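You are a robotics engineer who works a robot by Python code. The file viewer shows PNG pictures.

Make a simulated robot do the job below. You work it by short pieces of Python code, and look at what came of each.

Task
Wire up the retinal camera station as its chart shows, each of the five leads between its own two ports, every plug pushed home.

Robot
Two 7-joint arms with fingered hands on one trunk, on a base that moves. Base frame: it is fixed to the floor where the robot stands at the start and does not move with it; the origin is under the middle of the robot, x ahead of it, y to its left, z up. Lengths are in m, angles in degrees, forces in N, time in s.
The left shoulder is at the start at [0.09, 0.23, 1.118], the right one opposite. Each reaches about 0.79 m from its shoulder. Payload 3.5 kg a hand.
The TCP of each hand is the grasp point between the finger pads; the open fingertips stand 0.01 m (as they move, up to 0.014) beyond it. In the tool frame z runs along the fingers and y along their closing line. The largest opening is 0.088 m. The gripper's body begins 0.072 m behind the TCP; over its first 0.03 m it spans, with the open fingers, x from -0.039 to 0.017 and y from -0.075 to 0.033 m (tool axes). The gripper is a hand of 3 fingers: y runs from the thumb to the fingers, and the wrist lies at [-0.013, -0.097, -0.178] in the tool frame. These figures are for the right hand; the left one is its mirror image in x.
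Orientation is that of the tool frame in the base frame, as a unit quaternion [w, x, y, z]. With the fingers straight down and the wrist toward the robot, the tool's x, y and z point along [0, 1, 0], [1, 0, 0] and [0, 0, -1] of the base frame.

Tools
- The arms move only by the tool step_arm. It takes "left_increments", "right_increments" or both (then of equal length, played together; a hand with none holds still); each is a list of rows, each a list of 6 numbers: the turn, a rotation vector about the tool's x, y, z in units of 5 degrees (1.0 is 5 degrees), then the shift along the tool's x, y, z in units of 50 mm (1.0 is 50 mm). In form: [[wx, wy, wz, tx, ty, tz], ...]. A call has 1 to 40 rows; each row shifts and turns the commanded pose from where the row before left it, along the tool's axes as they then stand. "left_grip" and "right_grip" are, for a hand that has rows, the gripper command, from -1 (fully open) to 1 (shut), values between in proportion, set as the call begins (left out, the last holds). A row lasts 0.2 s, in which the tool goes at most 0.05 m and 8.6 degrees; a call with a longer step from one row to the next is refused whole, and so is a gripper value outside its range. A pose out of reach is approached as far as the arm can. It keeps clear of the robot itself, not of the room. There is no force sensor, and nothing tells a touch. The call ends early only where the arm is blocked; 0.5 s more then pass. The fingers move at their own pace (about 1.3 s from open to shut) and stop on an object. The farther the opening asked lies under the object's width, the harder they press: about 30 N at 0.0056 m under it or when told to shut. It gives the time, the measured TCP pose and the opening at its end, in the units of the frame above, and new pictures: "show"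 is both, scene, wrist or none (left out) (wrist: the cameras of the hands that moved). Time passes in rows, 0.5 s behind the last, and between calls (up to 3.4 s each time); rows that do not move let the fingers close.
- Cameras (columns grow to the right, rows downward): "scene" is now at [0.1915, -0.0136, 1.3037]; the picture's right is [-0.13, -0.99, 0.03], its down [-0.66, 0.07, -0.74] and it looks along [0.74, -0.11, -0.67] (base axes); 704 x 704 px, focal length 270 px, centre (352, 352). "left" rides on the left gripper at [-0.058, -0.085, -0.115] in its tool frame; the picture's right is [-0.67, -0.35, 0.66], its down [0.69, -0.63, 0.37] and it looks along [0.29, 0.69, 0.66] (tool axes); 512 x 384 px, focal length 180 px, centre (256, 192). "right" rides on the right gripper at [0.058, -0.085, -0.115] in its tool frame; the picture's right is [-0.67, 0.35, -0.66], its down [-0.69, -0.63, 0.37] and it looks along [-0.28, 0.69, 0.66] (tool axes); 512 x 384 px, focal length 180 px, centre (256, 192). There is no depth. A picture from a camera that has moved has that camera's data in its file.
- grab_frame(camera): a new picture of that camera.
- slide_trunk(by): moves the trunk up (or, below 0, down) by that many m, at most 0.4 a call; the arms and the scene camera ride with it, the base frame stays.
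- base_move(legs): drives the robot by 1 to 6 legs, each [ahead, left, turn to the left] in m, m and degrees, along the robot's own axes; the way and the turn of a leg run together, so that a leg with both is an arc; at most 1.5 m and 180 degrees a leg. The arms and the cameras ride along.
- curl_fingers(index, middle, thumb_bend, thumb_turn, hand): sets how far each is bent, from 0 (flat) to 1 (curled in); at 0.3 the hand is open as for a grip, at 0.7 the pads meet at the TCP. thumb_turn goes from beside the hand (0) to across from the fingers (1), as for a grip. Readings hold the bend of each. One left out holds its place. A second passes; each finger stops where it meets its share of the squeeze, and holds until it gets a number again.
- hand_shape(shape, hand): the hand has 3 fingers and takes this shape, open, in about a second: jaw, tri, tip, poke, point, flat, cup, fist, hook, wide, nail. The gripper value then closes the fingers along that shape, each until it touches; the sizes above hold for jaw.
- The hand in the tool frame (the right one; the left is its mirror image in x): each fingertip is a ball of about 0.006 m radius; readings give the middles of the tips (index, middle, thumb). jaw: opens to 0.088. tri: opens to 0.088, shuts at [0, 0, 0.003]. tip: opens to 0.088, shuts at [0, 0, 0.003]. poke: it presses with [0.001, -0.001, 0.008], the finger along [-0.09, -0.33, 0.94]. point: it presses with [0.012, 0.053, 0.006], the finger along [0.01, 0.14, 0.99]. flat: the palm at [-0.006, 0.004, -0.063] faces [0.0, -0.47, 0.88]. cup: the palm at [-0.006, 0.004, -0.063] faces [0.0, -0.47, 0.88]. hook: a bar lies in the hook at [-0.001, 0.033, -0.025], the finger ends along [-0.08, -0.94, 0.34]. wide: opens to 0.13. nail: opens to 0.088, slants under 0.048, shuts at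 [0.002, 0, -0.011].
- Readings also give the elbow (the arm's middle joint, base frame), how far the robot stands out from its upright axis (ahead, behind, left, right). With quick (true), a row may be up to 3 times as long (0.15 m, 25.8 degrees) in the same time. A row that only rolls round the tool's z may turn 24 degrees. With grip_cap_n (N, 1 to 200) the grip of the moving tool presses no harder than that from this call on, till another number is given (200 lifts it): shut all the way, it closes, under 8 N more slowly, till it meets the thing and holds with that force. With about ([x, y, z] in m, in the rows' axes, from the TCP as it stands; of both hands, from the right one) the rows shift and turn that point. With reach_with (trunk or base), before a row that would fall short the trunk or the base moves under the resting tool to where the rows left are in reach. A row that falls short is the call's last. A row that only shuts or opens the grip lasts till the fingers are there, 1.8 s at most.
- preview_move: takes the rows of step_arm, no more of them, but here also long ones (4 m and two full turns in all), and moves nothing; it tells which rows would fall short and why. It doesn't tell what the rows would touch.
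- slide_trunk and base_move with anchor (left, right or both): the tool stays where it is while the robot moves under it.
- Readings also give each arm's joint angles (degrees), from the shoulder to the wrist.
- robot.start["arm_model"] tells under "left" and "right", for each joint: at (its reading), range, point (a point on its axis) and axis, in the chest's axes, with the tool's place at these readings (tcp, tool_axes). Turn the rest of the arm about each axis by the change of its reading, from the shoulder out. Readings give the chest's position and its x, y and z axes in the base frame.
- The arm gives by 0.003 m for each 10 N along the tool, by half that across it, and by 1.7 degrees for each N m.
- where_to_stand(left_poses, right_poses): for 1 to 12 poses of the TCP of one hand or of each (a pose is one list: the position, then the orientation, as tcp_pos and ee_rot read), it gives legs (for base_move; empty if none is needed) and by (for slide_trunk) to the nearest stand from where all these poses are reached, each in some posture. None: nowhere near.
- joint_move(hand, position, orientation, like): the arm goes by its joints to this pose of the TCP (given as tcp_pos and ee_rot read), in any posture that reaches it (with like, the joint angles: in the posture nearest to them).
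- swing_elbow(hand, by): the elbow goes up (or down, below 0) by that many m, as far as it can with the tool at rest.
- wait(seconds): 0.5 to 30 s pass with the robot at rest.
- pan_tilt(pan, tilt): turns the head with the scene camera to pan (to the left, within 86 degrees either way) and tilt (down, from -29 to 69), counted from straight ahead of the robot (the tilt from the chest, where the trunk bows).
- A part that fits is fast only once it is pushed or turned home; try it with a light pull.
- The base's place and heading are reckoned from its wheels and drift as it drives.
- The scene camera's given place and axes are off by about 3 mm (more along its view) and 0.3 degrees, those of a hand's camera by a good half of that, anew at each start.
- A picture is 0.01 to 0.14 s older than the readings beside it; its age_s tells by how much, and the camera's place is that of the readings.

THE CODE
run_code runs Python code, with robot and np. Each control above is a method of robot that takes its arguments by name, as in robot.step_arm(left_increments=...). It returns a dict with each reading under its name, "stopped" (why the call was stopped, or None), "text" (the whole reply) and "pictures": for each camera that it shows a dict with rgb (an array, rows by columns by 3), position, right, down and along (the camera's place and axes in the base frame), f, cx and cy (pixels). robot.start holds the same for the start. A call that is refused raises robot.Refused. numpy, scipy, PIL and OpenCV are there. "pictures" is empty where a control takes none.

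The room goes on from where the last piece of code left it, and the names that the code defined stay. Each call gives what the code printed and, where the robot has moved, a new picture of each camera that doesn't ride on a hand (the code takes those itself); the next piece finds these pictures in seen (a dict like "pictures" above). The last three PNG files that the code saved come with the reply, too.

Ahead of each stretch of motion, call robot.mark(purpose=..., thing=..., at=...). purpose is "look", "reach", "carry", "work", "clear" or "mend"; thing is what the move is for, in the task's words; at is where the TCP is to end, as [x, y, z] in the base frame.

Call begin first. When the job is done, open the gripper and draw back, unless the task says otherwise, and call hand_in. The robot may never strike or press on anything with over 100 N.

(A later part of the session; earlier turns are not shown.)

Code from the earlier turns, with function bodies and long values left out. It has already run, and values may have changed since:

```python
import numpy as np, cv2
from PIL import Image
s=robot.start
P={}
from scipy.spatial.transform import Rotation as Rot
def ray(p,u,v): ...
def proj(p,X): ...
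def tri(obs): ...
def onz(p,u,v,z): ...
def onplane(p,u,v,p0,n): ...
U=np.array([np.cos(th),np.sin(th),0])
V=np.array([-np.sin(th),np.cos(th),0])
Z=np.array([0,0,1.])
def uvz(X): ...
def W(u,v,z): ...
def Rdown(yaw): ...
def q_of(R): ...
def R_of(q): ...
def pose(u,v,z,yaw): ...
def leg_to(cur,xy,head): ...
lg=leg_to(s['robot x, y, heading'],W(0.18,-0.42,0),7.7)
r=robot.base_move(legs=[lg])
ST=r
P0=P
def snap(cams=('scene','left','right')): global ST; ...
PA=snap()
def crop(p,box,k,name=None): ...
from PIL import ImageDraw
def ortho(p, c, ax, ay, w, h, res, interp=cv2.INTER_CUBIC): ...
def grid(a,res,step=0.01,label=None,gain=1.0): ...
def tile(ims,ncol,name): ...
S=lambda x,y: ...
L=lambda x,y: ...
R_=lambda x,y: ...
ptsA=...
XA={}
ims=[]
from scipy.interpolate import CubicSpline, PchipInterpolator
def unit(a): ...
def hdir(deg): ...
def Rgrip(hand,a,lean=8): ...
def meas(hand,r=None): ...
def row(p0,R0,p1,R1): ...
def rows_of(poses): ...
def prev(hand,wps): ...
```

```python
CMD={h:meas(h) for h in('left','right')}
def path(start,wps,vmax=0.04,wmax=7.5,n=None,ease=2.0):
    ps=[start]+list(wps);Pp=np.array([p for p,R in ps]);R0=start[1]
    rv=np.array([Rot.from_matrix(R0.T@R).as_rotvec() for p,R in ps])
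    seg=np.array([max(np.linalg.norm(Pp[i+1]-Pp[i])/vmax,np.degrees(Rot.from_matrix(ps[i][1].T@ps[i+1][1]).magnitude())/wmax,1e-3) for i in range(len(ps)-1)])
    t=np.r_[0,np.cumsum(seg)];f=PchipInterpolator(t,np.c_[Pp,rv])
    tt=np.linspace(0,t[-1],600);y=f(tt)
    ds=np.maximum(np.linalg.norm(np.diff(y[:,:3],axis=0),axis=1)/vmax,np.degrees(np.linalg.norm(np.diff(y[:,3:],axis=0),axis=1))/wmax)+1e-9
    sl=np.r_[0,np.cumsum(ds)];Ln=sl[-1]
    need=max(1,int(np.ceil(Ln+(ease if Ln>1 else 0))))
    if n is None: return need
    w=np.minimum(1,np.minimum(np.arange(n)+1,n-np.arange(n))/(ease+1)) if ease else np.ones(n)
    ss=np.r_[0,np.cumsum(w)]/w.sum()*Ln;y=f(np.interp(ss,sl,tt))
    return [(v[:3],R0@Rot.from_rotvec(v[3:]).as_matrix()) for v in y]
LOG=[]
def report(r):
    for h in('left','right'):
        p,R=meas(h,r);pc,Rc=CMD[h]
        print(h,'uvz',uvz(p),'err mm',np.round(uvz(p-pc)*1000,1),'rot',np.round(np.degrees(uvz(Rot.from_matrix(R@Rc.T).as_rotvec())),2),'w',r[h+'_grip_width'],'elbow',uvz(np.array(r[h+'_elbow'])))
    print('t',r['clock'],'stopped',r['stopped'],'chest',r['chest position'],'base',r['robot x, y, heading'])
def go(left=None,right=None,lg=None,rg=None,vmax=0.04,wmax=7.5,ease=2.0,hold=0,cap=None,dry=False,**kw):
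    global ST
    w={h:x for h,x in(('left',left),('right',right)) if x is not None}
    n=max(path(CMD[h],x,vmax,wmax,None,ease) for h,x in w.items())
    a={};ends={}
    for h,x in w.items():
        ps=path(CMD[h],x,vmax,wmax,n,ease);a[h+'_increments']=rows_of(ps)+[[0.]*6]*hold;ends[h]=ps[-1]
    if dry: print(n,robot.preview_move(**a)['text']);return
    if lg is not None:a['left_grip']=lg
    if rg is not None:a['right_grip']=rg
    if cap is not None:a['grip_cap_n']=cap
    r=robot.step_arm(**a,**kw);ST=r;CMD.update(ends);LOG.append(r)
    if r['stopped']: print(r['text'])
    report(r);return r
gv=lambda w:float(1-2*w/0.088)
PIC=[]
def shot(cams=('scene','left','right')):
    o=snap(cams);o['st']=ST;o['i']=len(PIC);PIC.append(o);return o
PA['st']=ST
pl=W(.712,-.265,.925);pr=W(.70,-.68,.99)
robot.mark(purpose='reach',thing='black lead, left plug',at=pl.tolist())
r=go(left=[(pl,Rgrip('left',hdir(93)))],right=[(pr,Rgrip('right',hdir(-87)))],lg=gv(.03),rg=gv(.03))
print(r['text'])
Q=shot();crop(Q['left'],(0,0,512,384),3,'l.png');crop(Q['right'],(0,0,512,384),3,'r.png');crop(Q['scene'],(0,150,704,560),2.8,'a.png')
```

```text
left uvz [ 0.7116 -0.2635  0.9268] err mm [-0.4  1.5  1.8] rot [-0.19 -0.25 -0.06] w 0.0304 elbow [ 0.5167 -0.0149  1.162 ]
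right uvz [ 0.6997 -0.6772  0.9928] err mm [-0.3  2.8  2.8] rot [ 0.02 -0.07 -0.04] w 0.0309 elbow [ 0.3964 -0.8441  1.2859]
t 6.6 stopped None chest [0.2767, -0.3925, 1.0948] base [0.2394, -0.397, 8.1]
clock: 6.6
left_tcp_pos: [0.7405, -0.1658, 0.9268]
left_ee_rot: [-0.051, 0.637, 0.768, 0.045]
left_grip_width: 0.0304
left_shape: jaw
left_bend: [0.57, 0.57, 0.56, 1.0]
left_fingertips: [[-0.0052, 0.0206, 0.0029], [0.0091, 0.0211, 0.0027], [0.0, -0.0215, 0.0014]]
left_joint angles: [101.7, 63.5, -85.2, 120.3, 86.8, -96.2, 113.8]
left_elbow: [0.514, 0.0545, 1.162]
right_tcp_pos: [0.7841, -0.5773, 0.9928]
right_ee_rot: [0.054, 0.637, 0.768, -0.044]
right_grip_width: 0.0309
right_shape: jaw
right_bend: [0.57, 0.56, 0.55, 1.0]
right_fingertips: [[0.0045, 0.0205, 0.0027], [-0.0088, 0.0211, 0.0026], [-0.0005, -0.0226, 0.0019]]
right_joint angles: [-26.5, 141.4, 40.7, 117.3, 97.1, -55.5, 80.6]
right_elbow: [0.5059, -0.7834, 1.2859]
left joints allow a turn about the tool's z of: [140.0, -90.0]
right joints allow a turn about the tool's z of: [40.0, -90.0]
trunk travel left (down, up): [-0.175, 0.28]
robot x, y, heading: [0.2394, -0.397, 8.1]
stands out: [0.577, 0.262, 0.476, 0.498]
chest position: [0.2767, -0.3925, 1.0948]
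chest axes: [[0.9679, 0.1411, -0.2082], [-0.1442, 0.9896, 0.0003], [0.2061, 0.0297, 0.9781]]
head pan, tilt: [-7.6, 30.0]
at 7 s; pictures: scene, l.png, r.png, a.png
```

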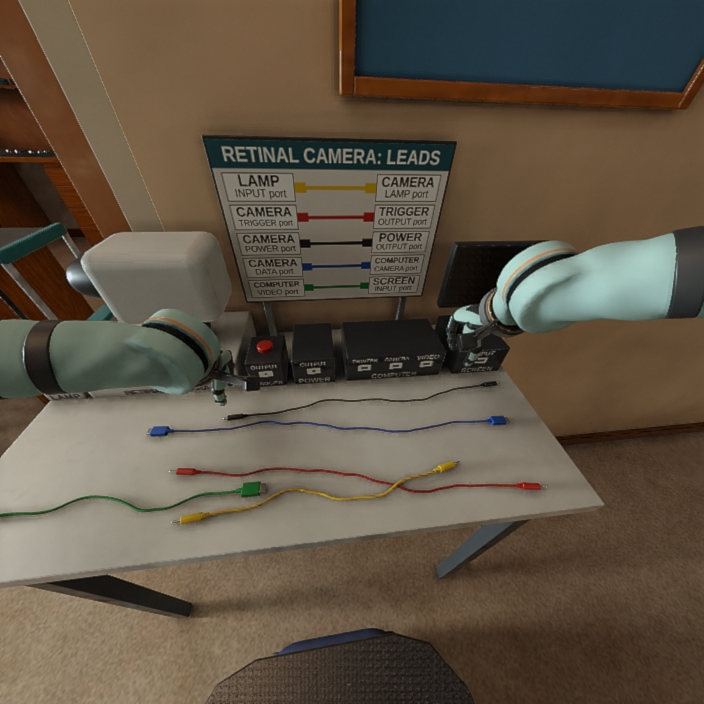

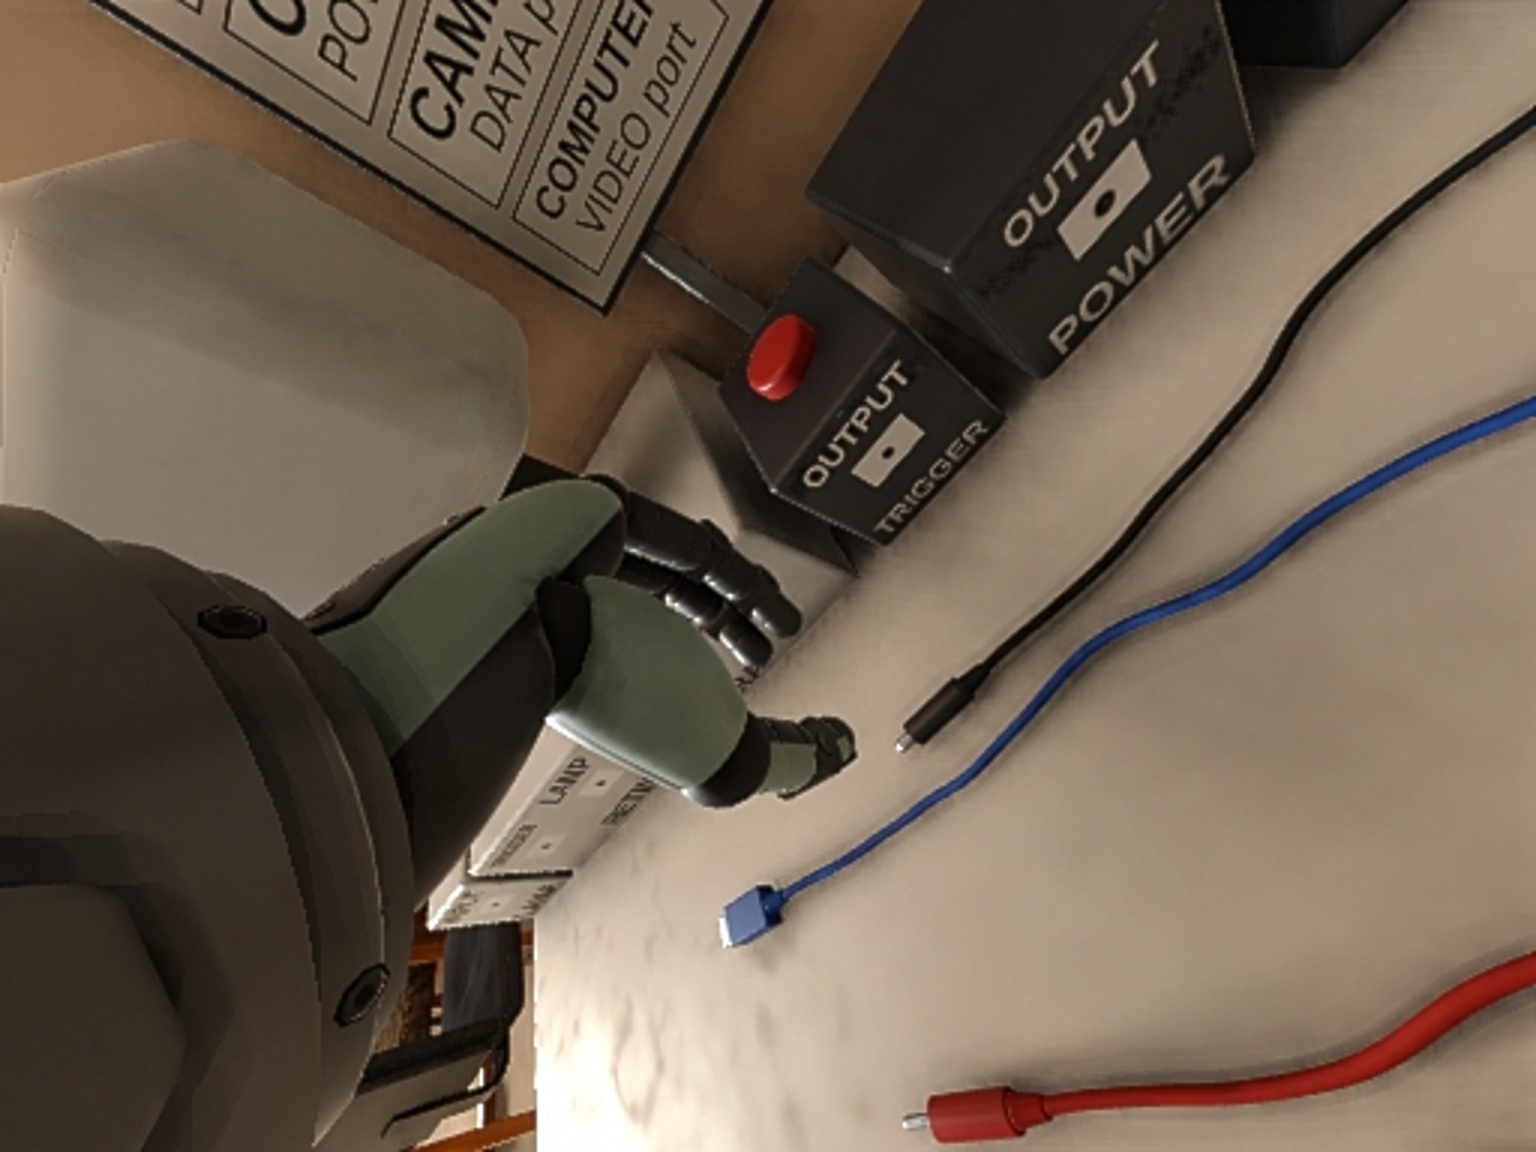

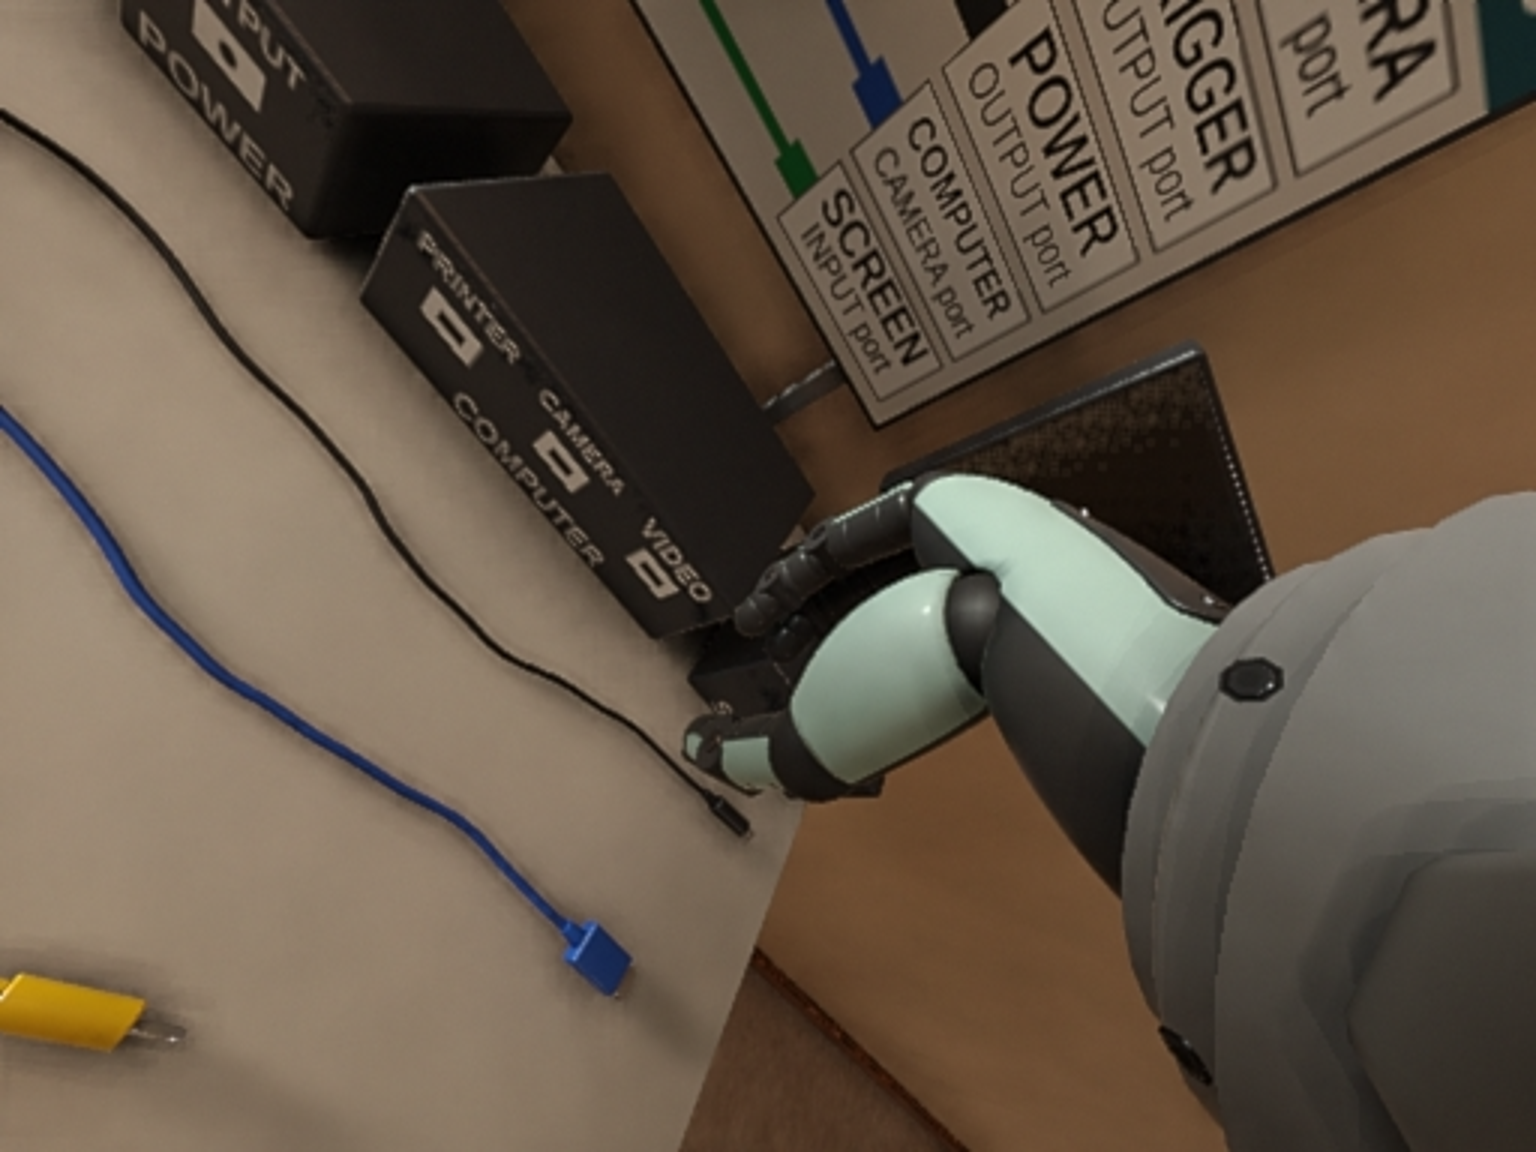

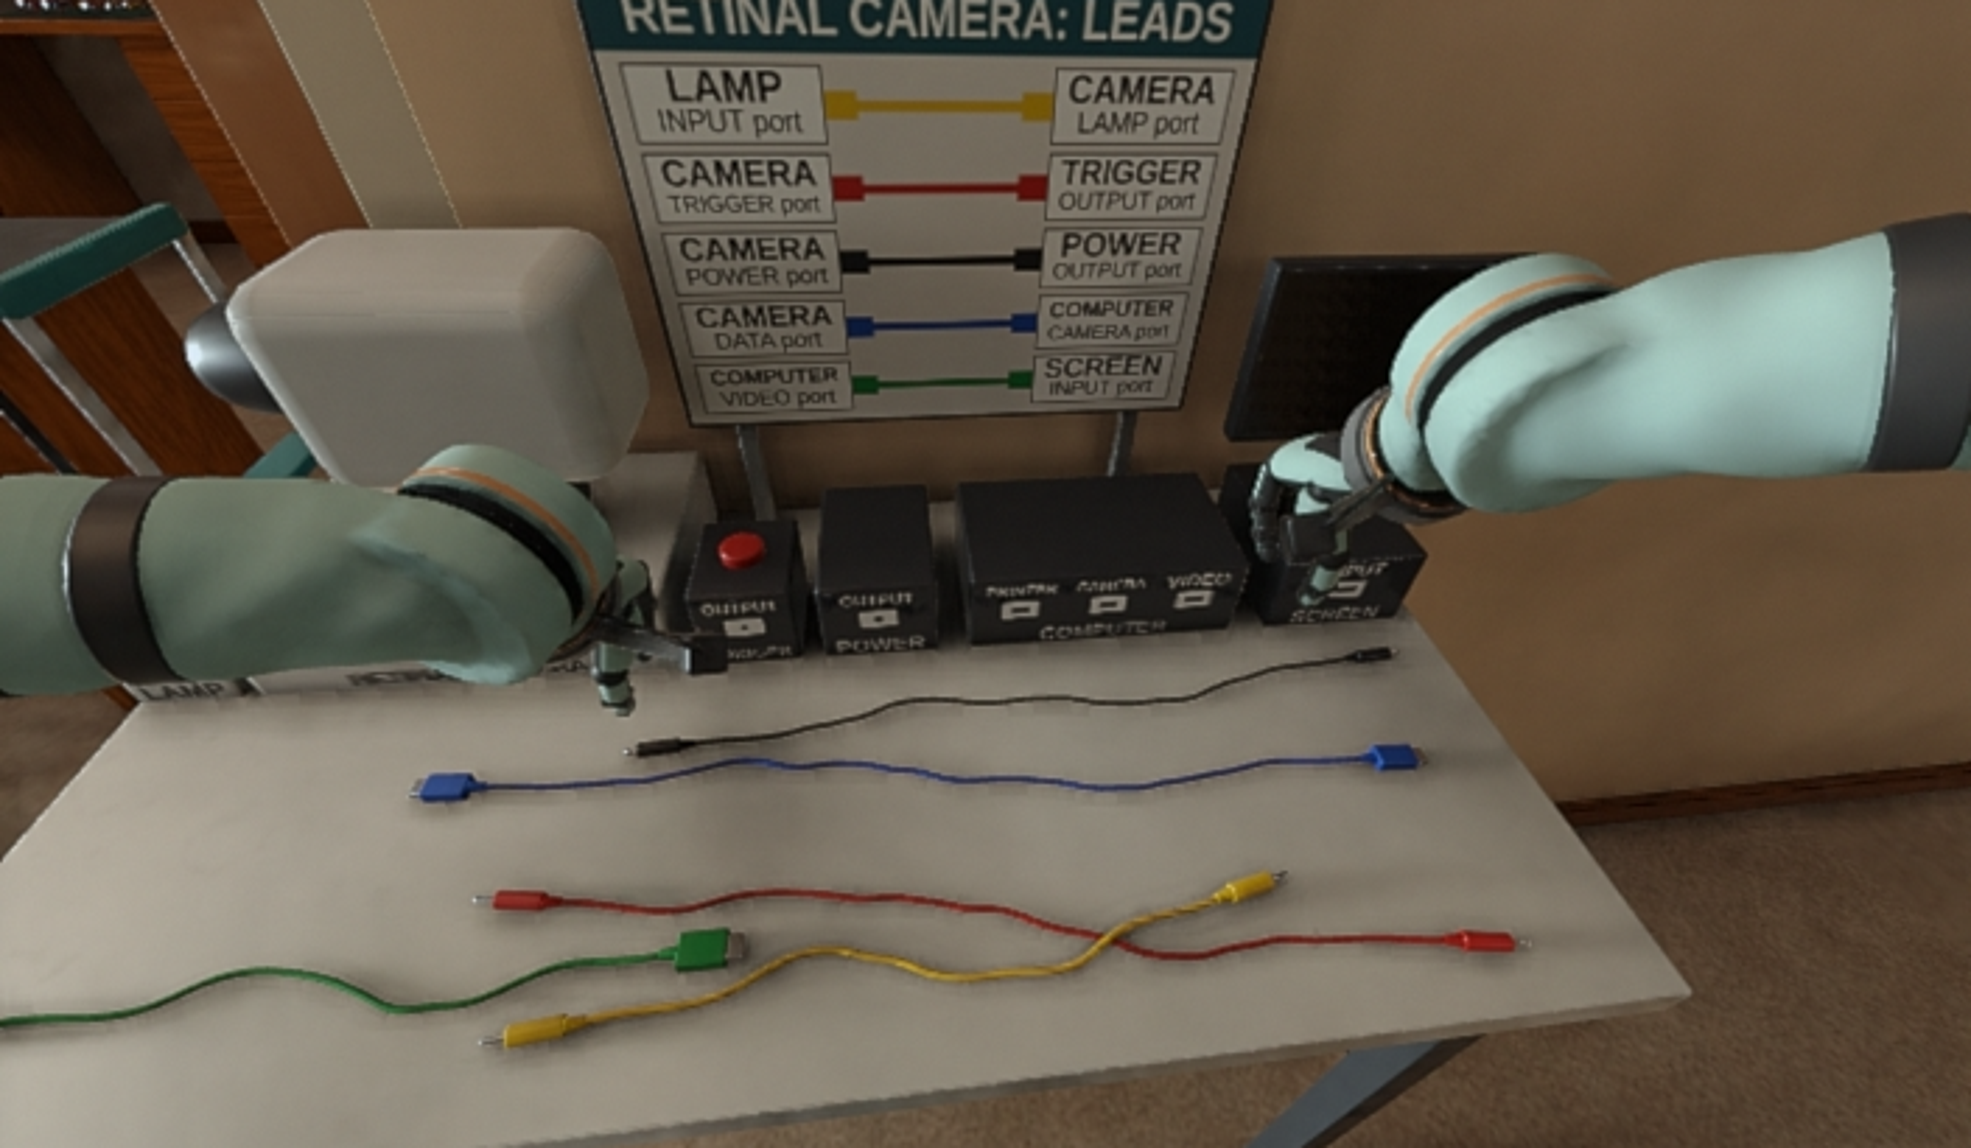

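```python
PORT={'lampin':.0885,'trig':.0005,'lamp':-.0736,'power':-.1478,'data':-.2229,'trigout':-.316,'powout':-.4162,'printer':-.528,'cam':-.598,'video':-.6688,'screen':-.8025}
PORT={k:W(.794,v,.876) for k,v in PORT.items()}
Q0=PIC[0]
ims=[]
for k,cs in [('trigout',[Q0['left'],Q0['scene'],PA['right']]),('powout',[Q0['left'],Q0['scene'],Q0['right']]),('printer',[Q0['right'],Q0['scene'],PA['left']]),('cam',[Q0['right'],Q0['scene'],PA['left']]),('video',[Q0['right'],Q0['scene'],PA['left']]),('lamp',[Q0['left'],PA['scene'],P0['scene']]),('trig',[Q0['left'],PA['scene'],P0['scene']]),('lampin',[Q0['left'],PA['scene'],P0['scene']])]:
    for j,p in enumerate(cs): ims.append(grid(ortho(p,PORT[k],-V,-Z,.06,.05,.0002),.0002,label=k+' %d'%j))
tile(ims,6,'a.png')
ims=[grid(ortho(Q0['left'],PORT['trigout']-.05*V,-V,-Z,.22,.12,.0002),.0002,gain=1.5),grid(ortho(Q0['right'],PORT['cam'],-V,-Z,.22,.12,.0002),.0002,gain=1.5)]
tile(ims,1,'b.png')
```

```text
at 7 s; pictures: a.png, b.png
```

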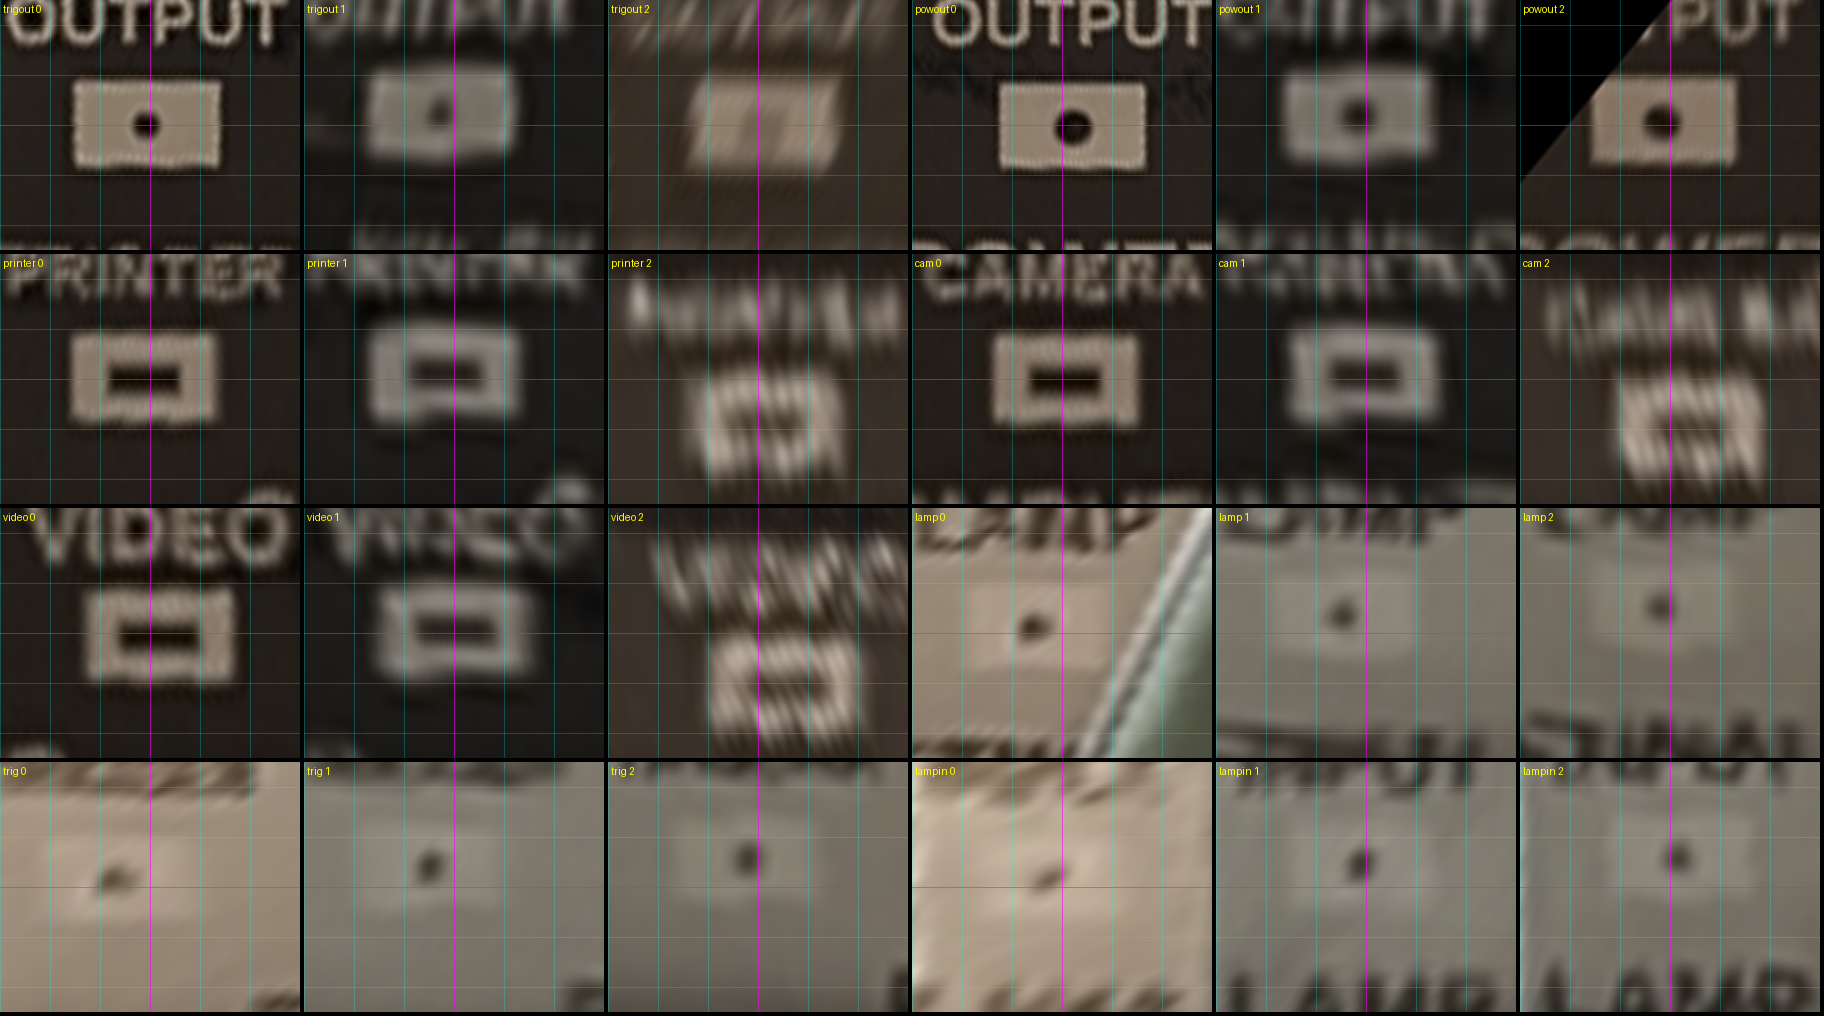

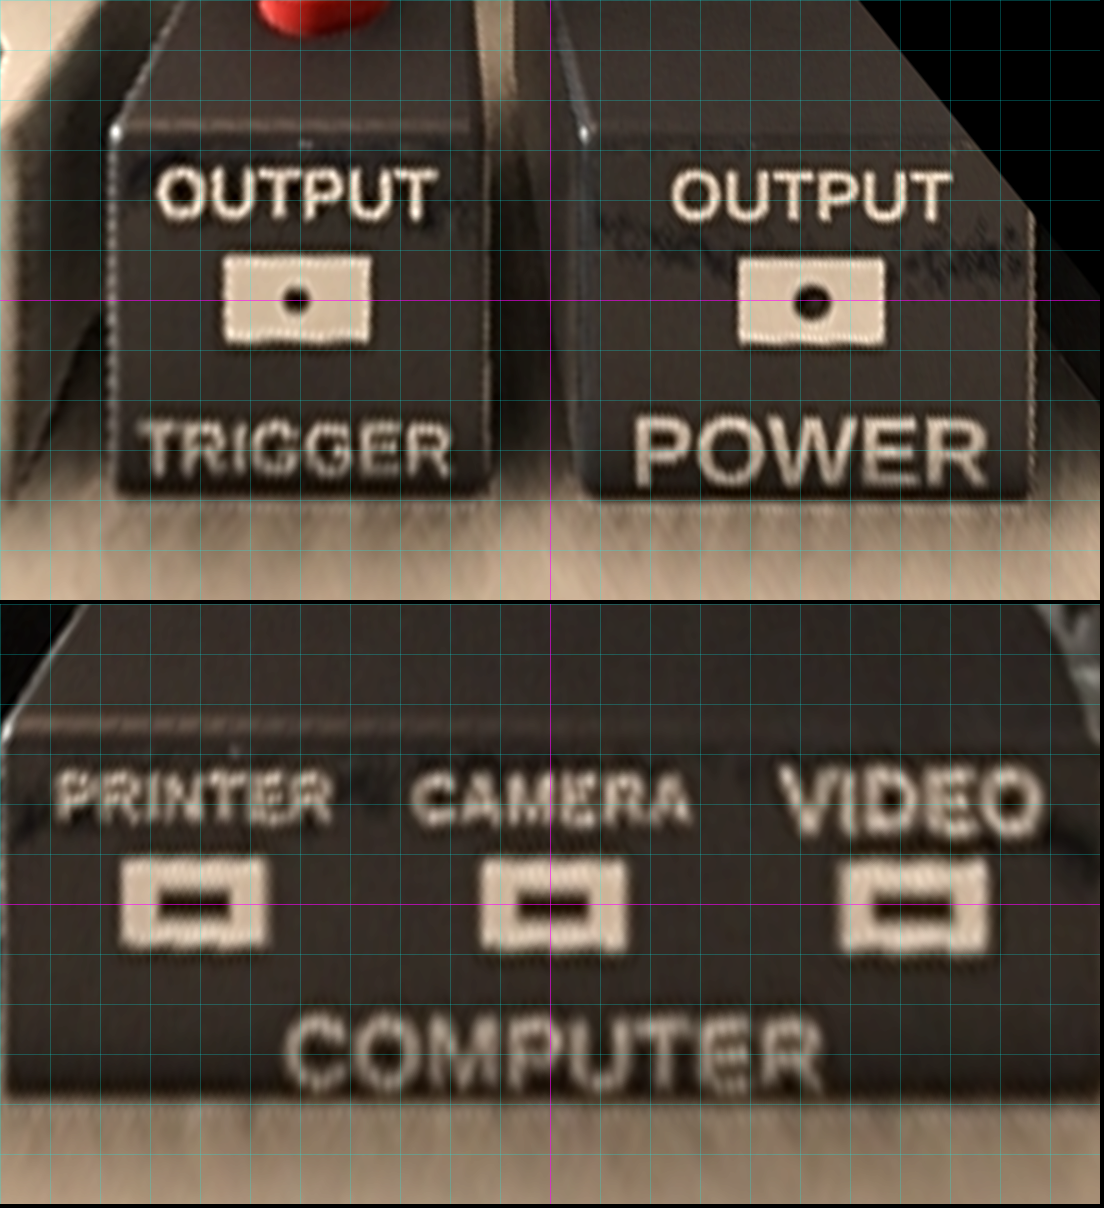

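```python
from scipy.optimize import least_squares
from scipy.ndimage import gaussian_filter
HOLE={'lampin':(.005,),'trig':(.005,),'lamp':(.005,),'power':(.007,),'data':(.0138,.006),'trigout':(.005,),'powout':(.007,),'printer':(.0138,.006),'cam':(.0138,.006),'video':(.0158,.006),'screen':(.0158,.006)}
LIGHT=('lampin','trig','lamp','power','data')
def gray(p): return p['rgb'].astype(float).mean(2)
def fit_port(p,k,mask=None,ss=4):
    c=PORT[k]
    cs=np.array([c+a*.021*V+b*.015*Z for a in(-1,1) for b in(-1,1)])
    if ((cs-p['position'])@p['along']).min()<.03: return None
    q=proj(p,cs);H,Wd=p['rgb'].shape[:2];q0=proj(p,c)
    if not(3<q0[0]<Wd-3 and 3<q0[1]<H-3):return None
    x0,y0=np.maximum(np.floor(q.min(0)).astype(int)-3,0);x1,y1=np.minimum(np.ceil(q.max(0)).astype(int)+3,[Wd,H])
    xs=x0+(np.arange((x1-x0)*ss)+.5)/ss;ys=y0+(np.arange((y1-y0)*ss)+.5)/ss
    d=p['along']+((xs-p['cx'])/p['f'])[None,:,None]*p['right']+((ys-p['cy'])/p['f'])[:,None,None]*p['down']
    X=p['position']+d*(((c-p['position'])@U)/(d@U))[...,None];s_=(X-c)@V;t_=(X-c)@Z
    dn=lambda a:a.reshape(y1-y0,ss,x1-x0,ss).mean((1,3))
    I=gray(p)[y0:y1,x0:x1];s1,t1=dn(s_),dn(t_)
    ok=np.ones_like(I,bool) if mask is None else ~mask[y0:y1,x0:x1]
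    sg=lambda x:np.clip(.5+x/.0006,0,1)
    def basis(x):
        s=s_-x[0]*1e-3;t=t_-x[1]*1e-3;h=HOLE[k]
        pl=sg(.0145-abs(s))*sg(.0087-abs(t));ho=sg(h[0]/2-np.hypot(s,t)) if len(h)==1 else sg(h[0]/2-abs(s))*sg(h[1]/2-abs(t))
        return [dn(gaussian_filter(a,abs(x[2])*ss)) for a in(pl,ho)]
    def res(x,m,full=False):
        b=basis(x);A=np.stack([np.ones(m.sum()),b[0][m],b[1][m],s1[m]*50,t1[m]*50],1);co=np.linalg.lstsq(A,I[m],rcond=None)[0];e=A@co-I[m]
        return (e,co) if full else e
    sel=lambda x:ok&(abs(s1-x[0]*1e-3)<.018)&(abs(t1-x[1]*1e-3)<.012)
    best=None
    rng=p.get('rng',3)
    for a in np.arange(-rng,rng+.1,1.5):
        for b in np.arange(-rng,rng+.1,1.5):
            x=[a,b,.45];m=sel(x)
            if m.sum()<12:continue
            e,co=res(x,m,True);sc=e.std()/(I[m].std()+1e-6)+(co[2]>0)
            if best is None or sc<best[0]:best=(sc,x)
    if best is None:return None
    x=best[1]
    for it in range(2):
        m=sel(x)
        if m.sum()<12:return None
        x=least_squares(res,x,args=(m,),diff_step=None,x_scale=[1,1,.3],jac=lambda x,m:np.stack([(res(x+dx,m)-res(x-dx,m))/.1 for dx in np.eye(3)*.05],1),bounds=([-15,-15,.15],[15,15,1.2]),max_nfev=15).x
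    e,co=res(x,m,True)
    return dict(px=proj(p,c+x[0]*1e-3*V+x[1]*1e-3*Z),d=x,q=e.std()/I[m].std(),co=co,n=int(m.sum()))
for nm,p in [('Q0l',Q0['left']),('Q0r',Q0['right']),('Q0s',Q0['scene']),('PAs',PA['scene'])]:
    for k in PORT:
        f=fit_port(p,k)
        if f:print(nm,k,f['d'].round(2),round(f['q'],2),f['co'][:3].round(0),f['n'])
S=lambda x,y:(Q0['scene'],x/2.8,y/2.8+150)
L=lambda x,y:(Q0['left'],x/3,y/3)
R_=lambda x,y:(Q0['right'],x/3,y/3)
cl=tri([S(692,427),L(607,315)]);cr=tri([S(1184,409),R_(876,429)]);print(uvz(cl[0]),cl[1],uvz(cr[0]),cr[1])
uc=(cl[0]@U+cr[0]@U)/2
CH=W(uc,(cl[0]@V+cr[0]@V)/2,cl[0][2]+.155)
tile([grid(ortho(p,CH,-V,-Z,.48,.36,.0008),.0008,.05) for p in[Q0['scene'],Q0['left'],Q0['right'],PA['left'],PA['right'],P0['scene']]],3,'a.png')
```

```text
Q0l lampin [2.73 1.56 0.16] 0.28 [156.  16. -91.] 85
Q0l trig [6.64 1.37 0.15] 0.27 [ 138.   17. -102.] 111
Q0l lamp [5.4  1.06 0.15] 0.32 [ 131.   21. -115.] 147
Q0l power [-12.44   8.33   1.2 ] 0.44 [69. -2. -0.] 210
Q0l data [ 4.36 -5.13  1.2 ] 0.8 [ 49. -51. 136.] 265
Q0l trigout [0.61 0.19 0.15] 0.16 [  27.  101. -112.] 451
Q0l powout [-2.12 -0.28  0.17] 0.17 [  28.  101. -113.] 855
Q0r powout [1.32 0.78 0.37] 0.14 [ 30.  88. -92.] 572
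Q0r printer [1.19 0.1  0.39] 0.17 [  28.   98. -105.] 368
Q0r cam [-0.69 -0.28  0.36] 0.17 [  28.   98. -106.] 274
Q0r video [-1.96 -0.68  0.36] 0.19 [  28.  101. -107.] 211
Q0r screen [-10.2    1.06   0.15] 0.6 [ 46. -23.   1.] 137
Q0s lampin [-3.88  7.23  1.2 ] 0.48 [  36.    2. -111.] 173
Q0s trig [ 9.55 -1.9   0.15] 0.49 [ 81. -15.   1.] 163
Q0s lamp [3.79 1.36 0.15] 0.49 [71. -6. -1.] 158
Q0s power [  1.01 -15.     1.2 ] 0.56 [68.  5. 31.] 144
Q0s data [13.35  4.22  0.48] 0.68 [ 38. -17.   2.] 147
Q0s trigout [2.5  2.52 0.33] 0.19 [ 26.  88. -86.] 135
Q0s powout [1.53 2.02 0.31] 0.2 [ 27.  87. -82.] 127
Q0s printer [1.83 1.44 0.32] 0.24 [ 29.  93. -92.] 122
Q0s cam [0.31 1.09 0.32] 0.22 [ 28.  95. -92.] 116
Q0s video [-0.14  0.7   0.34] 0.25 [ 29.  94. -88.] 113
Q0s screen [ 0.6  -0.32  0.25] 0.59 [ 35.  65. -68.] 105
PAs lampin [0.9  4.32 0.32] 0.24 [119.  15. -92.] 171
PAs trig [4.65 3.83 0.33] 0.26 [116.  15. -88.] 164
PAs lamp [4.53 3.58 0.29] 0.25 [112.  18. -80.] 158
PAs power [4.08 3.01 0.18] 0.18 [112.  17. -84.] 152
PAs data [4.64 2.74 0.26] 0.15 [106.  18. -89.] 146
PAs trigout [2.57 2.43 0.32] 0.18 [ 29.  91. -85.] 136
PAs powout [1.47 1.95 0.29] 0.2 [ 29.  88. -85.] 127
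PAs printer [1.74 1.41 0.29] 0.24 [ 28.  90. -88.] 120
PAs cam [0.41 1.   0.33] 0.23 [ 26.  96. -94.] 118
PAs video [0.03 0.67 0.32] 0.26 [ 29.  93. -90.] 113
PAs screen [ 0.85 -0.19  0.34] 0.21 [ 29.  94. -95.] 103
[ 0.9656 -0.2641  0.9518] [array([0.2, 0. ]), array([-0.2,  0.2])] [ 0.9537 -0.6953  0.9576] [array([-0.1,  0.1]), array([0.1, 0. ])]
at 7 s; pictures: a.png
```

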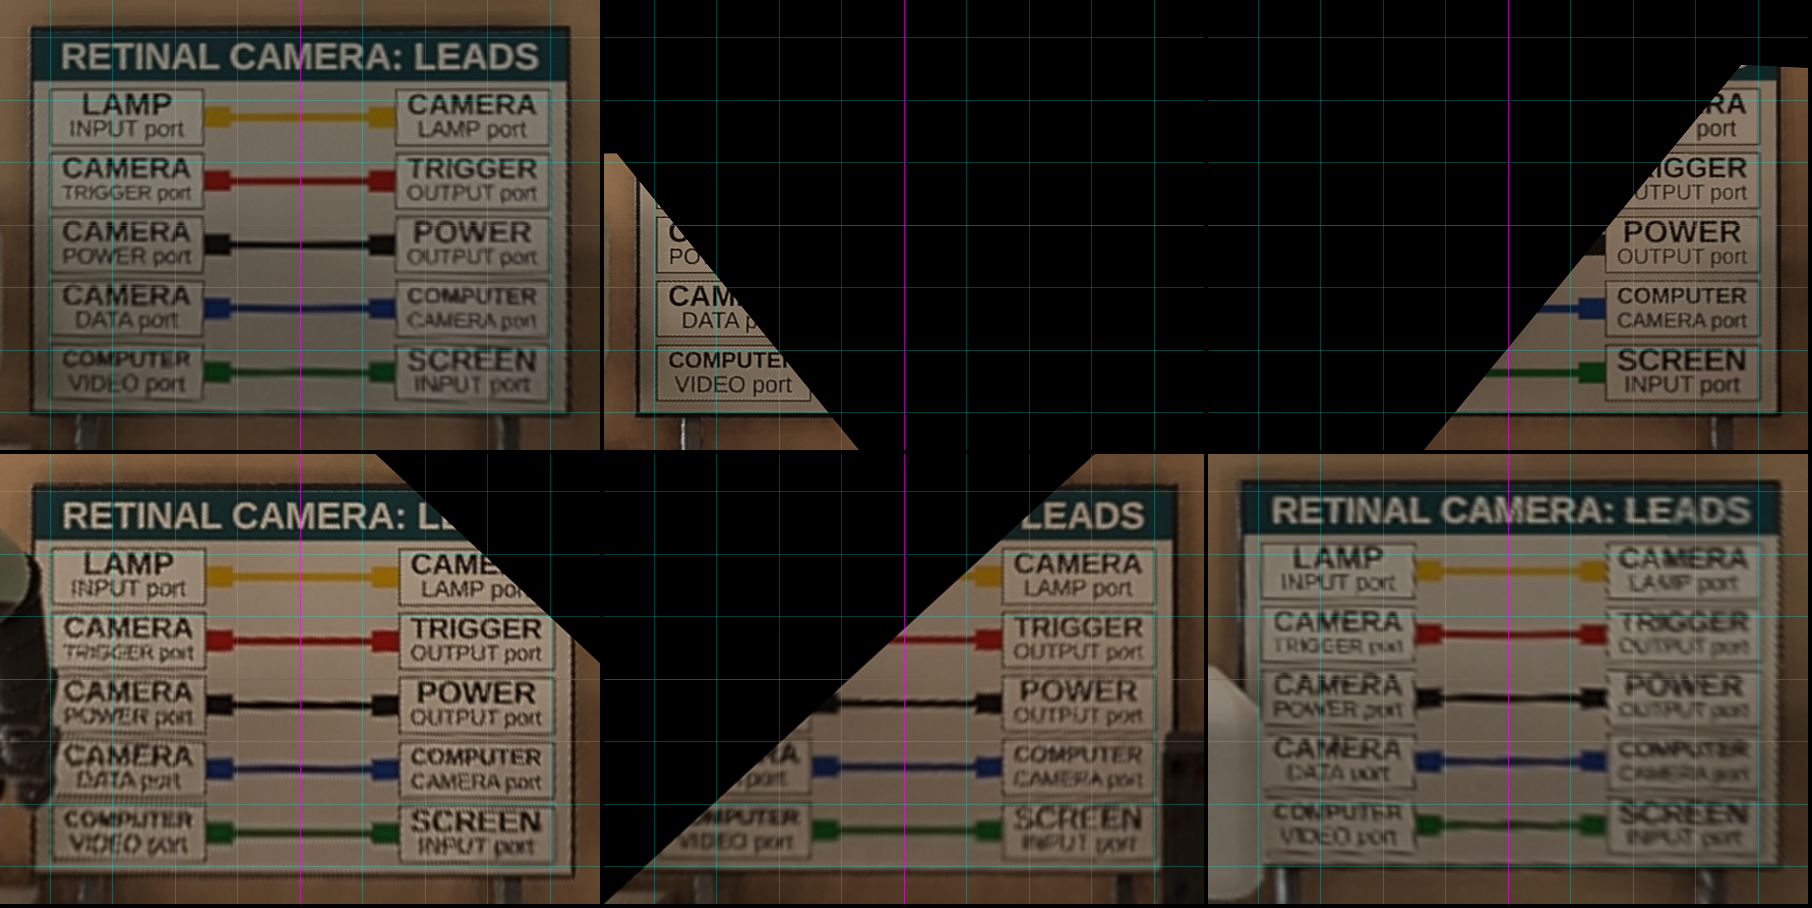

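```python
import scipy.sparse as sp
RAW=[]   # all raw pictures
def add(p,cam,stand,rest):
    e=dict(raw=p,cam=cam,stand=stand,rest=rest,obs={},id=len(RAW));RAW.append(e);return e
MOUNT={c:np.zeros(6) for c in('scene','left','right')}
STAND={'A':np.zeros(3),'0':np.zeros(3)}
STC={'A':W(.18,-.42,0),'0':np.zeros(3)}
def corr(e,mount=None,stand=None,noise=None):
    p=e['raw'];m=MOUNT[e['cam']] if mount is None else mount;s=STAND[e['stand']] if stand is None else stand
    n=e.get('noise',np.zeros(6)) if noise is None else noise
    R=Rot.from_matrix(np.stack([p['right'],p['down'],p['along']],1)).as_matrix()
    t=p['position']+R@m[:3]*1e-3+n[:3]*1e-3;R=Rot.from_rotvec(n[3:]*1e-3).as_matrix()@R@Rot.from_rotvec(m[3:]*1e-3).as_matrix()
    Rs=Rot.from_rotvec([0,0,s[2]*1e-3]).as_matrix();c=STC[e['stand']]
    t=Rs@(t-c)+c+np.r_[s[:2]*1e-3,0];R=Rs@R
    return dict(rgb=p['rgb'],position=t,right=R[:,0],down=R[:,1],along=R[:,2],f=p['f'],cx=p['cx'],cy=p['cy'])
def prep(a,s=1.5):
    g=a.astype(np.float32).mean(2);return cv2.GaussianBlur(g,(0,0),s)-cv2.GaussianBlur(g,(0,0),8)
CRES=.0008
REF=prep(ortho(Q0['scene'],CH,-V,-Z,.48,.36,CRES))
CP={('c',i,j):(x,y) for i,x in enumerate([85,130,175,220,380,425,470,515]) for j,y in enumerate([58,118,182,245,309,372])}
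CHX={k:CH-V*(x-300)*CRES-Z*(y-225)*CRES for k,(x,y) in CP.items()}
def match_chart(e,rng=12):
    p=corr(e);n=0
    for k,(x,y) in CP.items():
        X=CHX[k];hw=22
        cs=np.array([X+a*(hw+rng)*CRES*V+b*(hw+rng)*CRES*Z for a in(-1,1) for b in(-1,1)])
        if ((cs-p['position'])@p['along']).min()<.05:continue
        q=proj(p,cs);H,Wd=p['rgb'].shape[:2]
        if q.min()<0 or q[:,0].max()>Wd or q[:,1].max()>H:continue
        N=2*(hw+rng+16);o=prep(ortho(p,X,-V,-Z,N*CRES,N*CRES,CRES))[16:-16,16:-16]
        m=cv2.matchTemplate(o,REF[y-hw:y+hw,x-hw:x+hw],cv2.TM_CCOEFF_NORMED);iy,ix=np.unravel_index(m.argmax(),m.shape)
        if m.max()<.86 or not(0<ix<2*rng and 0<iy<2*rng):continue
        sub=lambda a,b,c:.5*(a-c)/(a-2*b+c)
        dx=ix-rng+sub(*m[iy,ix-1:ix+2]);dy=iy-rng+sub(*m[iy-1:iy+2,ix])
        e['obs'][k]=(proj(p,X-V*dx*CRES-Z*dy*CRES),.2);n+=1
    return n
def match_ports(e,rng=3,only=None):
    p=corr(e);p['rng']=rng;out=[]
    for k in (only or PORT):
        f=fit_port(p,k)
        if f is None:continue
        good=f['q']<(.36 if k in LIGHT else .3) and f['co'][2]<-45 and f['co'][1]>3 and f['n']>35
        if good:e['obs'][k]=(f['px'],.2 if k in LIGHT else .13);out.append('%s(%.1f,%.1f)'%(k,*f['d'][:2]))
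    return out
for nm,Pp,st in(('0',P0,'0'),('A',PA,'A'),('Q0',Q0,'A')):
    for c in('scene','left','right'):
        e=add(Pp[c],c,st,nm);print(nm,c,match_chart(e),match_ports(e,rng=9 if nm!='Q0' else 6))
```

```text
0 scene 40 ['lampin(-1.8,5.9)', 'trig(1.9,5.5)', 'lamp(1.7,5.2)', 'power(1.3,4.7)', 'data(1.7,4.4)', 'trigout(-0.2,4.4)', 'powout(-1.5,3.6)', 'printer(-1.4,3.2)', 'cam(-2.3,2.7)', 'video(-2.8,2.5)', 'screen(-1.9,1.7)']
0 left 13 ['lampin(-3.4,0.1)', 'trig(0.5,-0.7)', 'lamp(-0.1,-1.0)', 'power(-0.4,-1.7)', 'data(-0.4,-2.3)', 'trigout(-2.6,-3.0)', 'powout(-4.1,-3.6)', 'cam(-5.6,-5.1)']
0 right 30 ['lampin(-8.3,4.4)', 'trig(-3.6,4.0)', 'lamp(-3.4,3.7)', 'power(-2.9,3.2)', 'data(-2.2,2.7)', 'trigout(-3.3,2.5)', 'powout(-4.0,2.0)', 'cam(-3.9,0.8)']
A scene 46 ['lampin(0.9,4.3)', 'trig(4.7,3.8)', 'lamp(4.5,3.6)', 'power(4.1,3.0)', 'data(4.6,2.7)', 'trigout(2.6,2.4)', 'powout(1.5,2.0)', 'printer(1.7,1.4)', 'cam(0.4,1.0)', 'video(0.0,0.7)', 'screen(0.8,-0.2)']
A left 41 ['data(4.4,-5.6)', 'trigout(1.6,-6.2)', 'powout(-0.3,-7.2)']
A right 21 ['trigout(-1.3,0.3)', 'powout(-1.0,-0.8)', 'printer(0.1,-2.0)', 'screen(1.1,-4.5)']
Q0 scene 48 ['trigout(2.5,2.5)', 'powout(1.5,2.0)', 'printer(1.8,1.4)', 'cam(0.3,1.1)', 'video(-0.2,0.7)']
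Q0 left 1 ['lampin(2.8,1.6)', 'trig(6.7,1.4)', 'lamp(5.4,1.1)', 'trigout(0.6,0.2)', 'powout(-2.1,-0.3)']
Q0 right 10 ['powout(1.3,0.8)', 'printer(1.2,0.1)', 'cam(-0.7,-0.3)', 'video(-2.0,-0.7)']
at 7 s; pictures: none, as the robot has not moved
```

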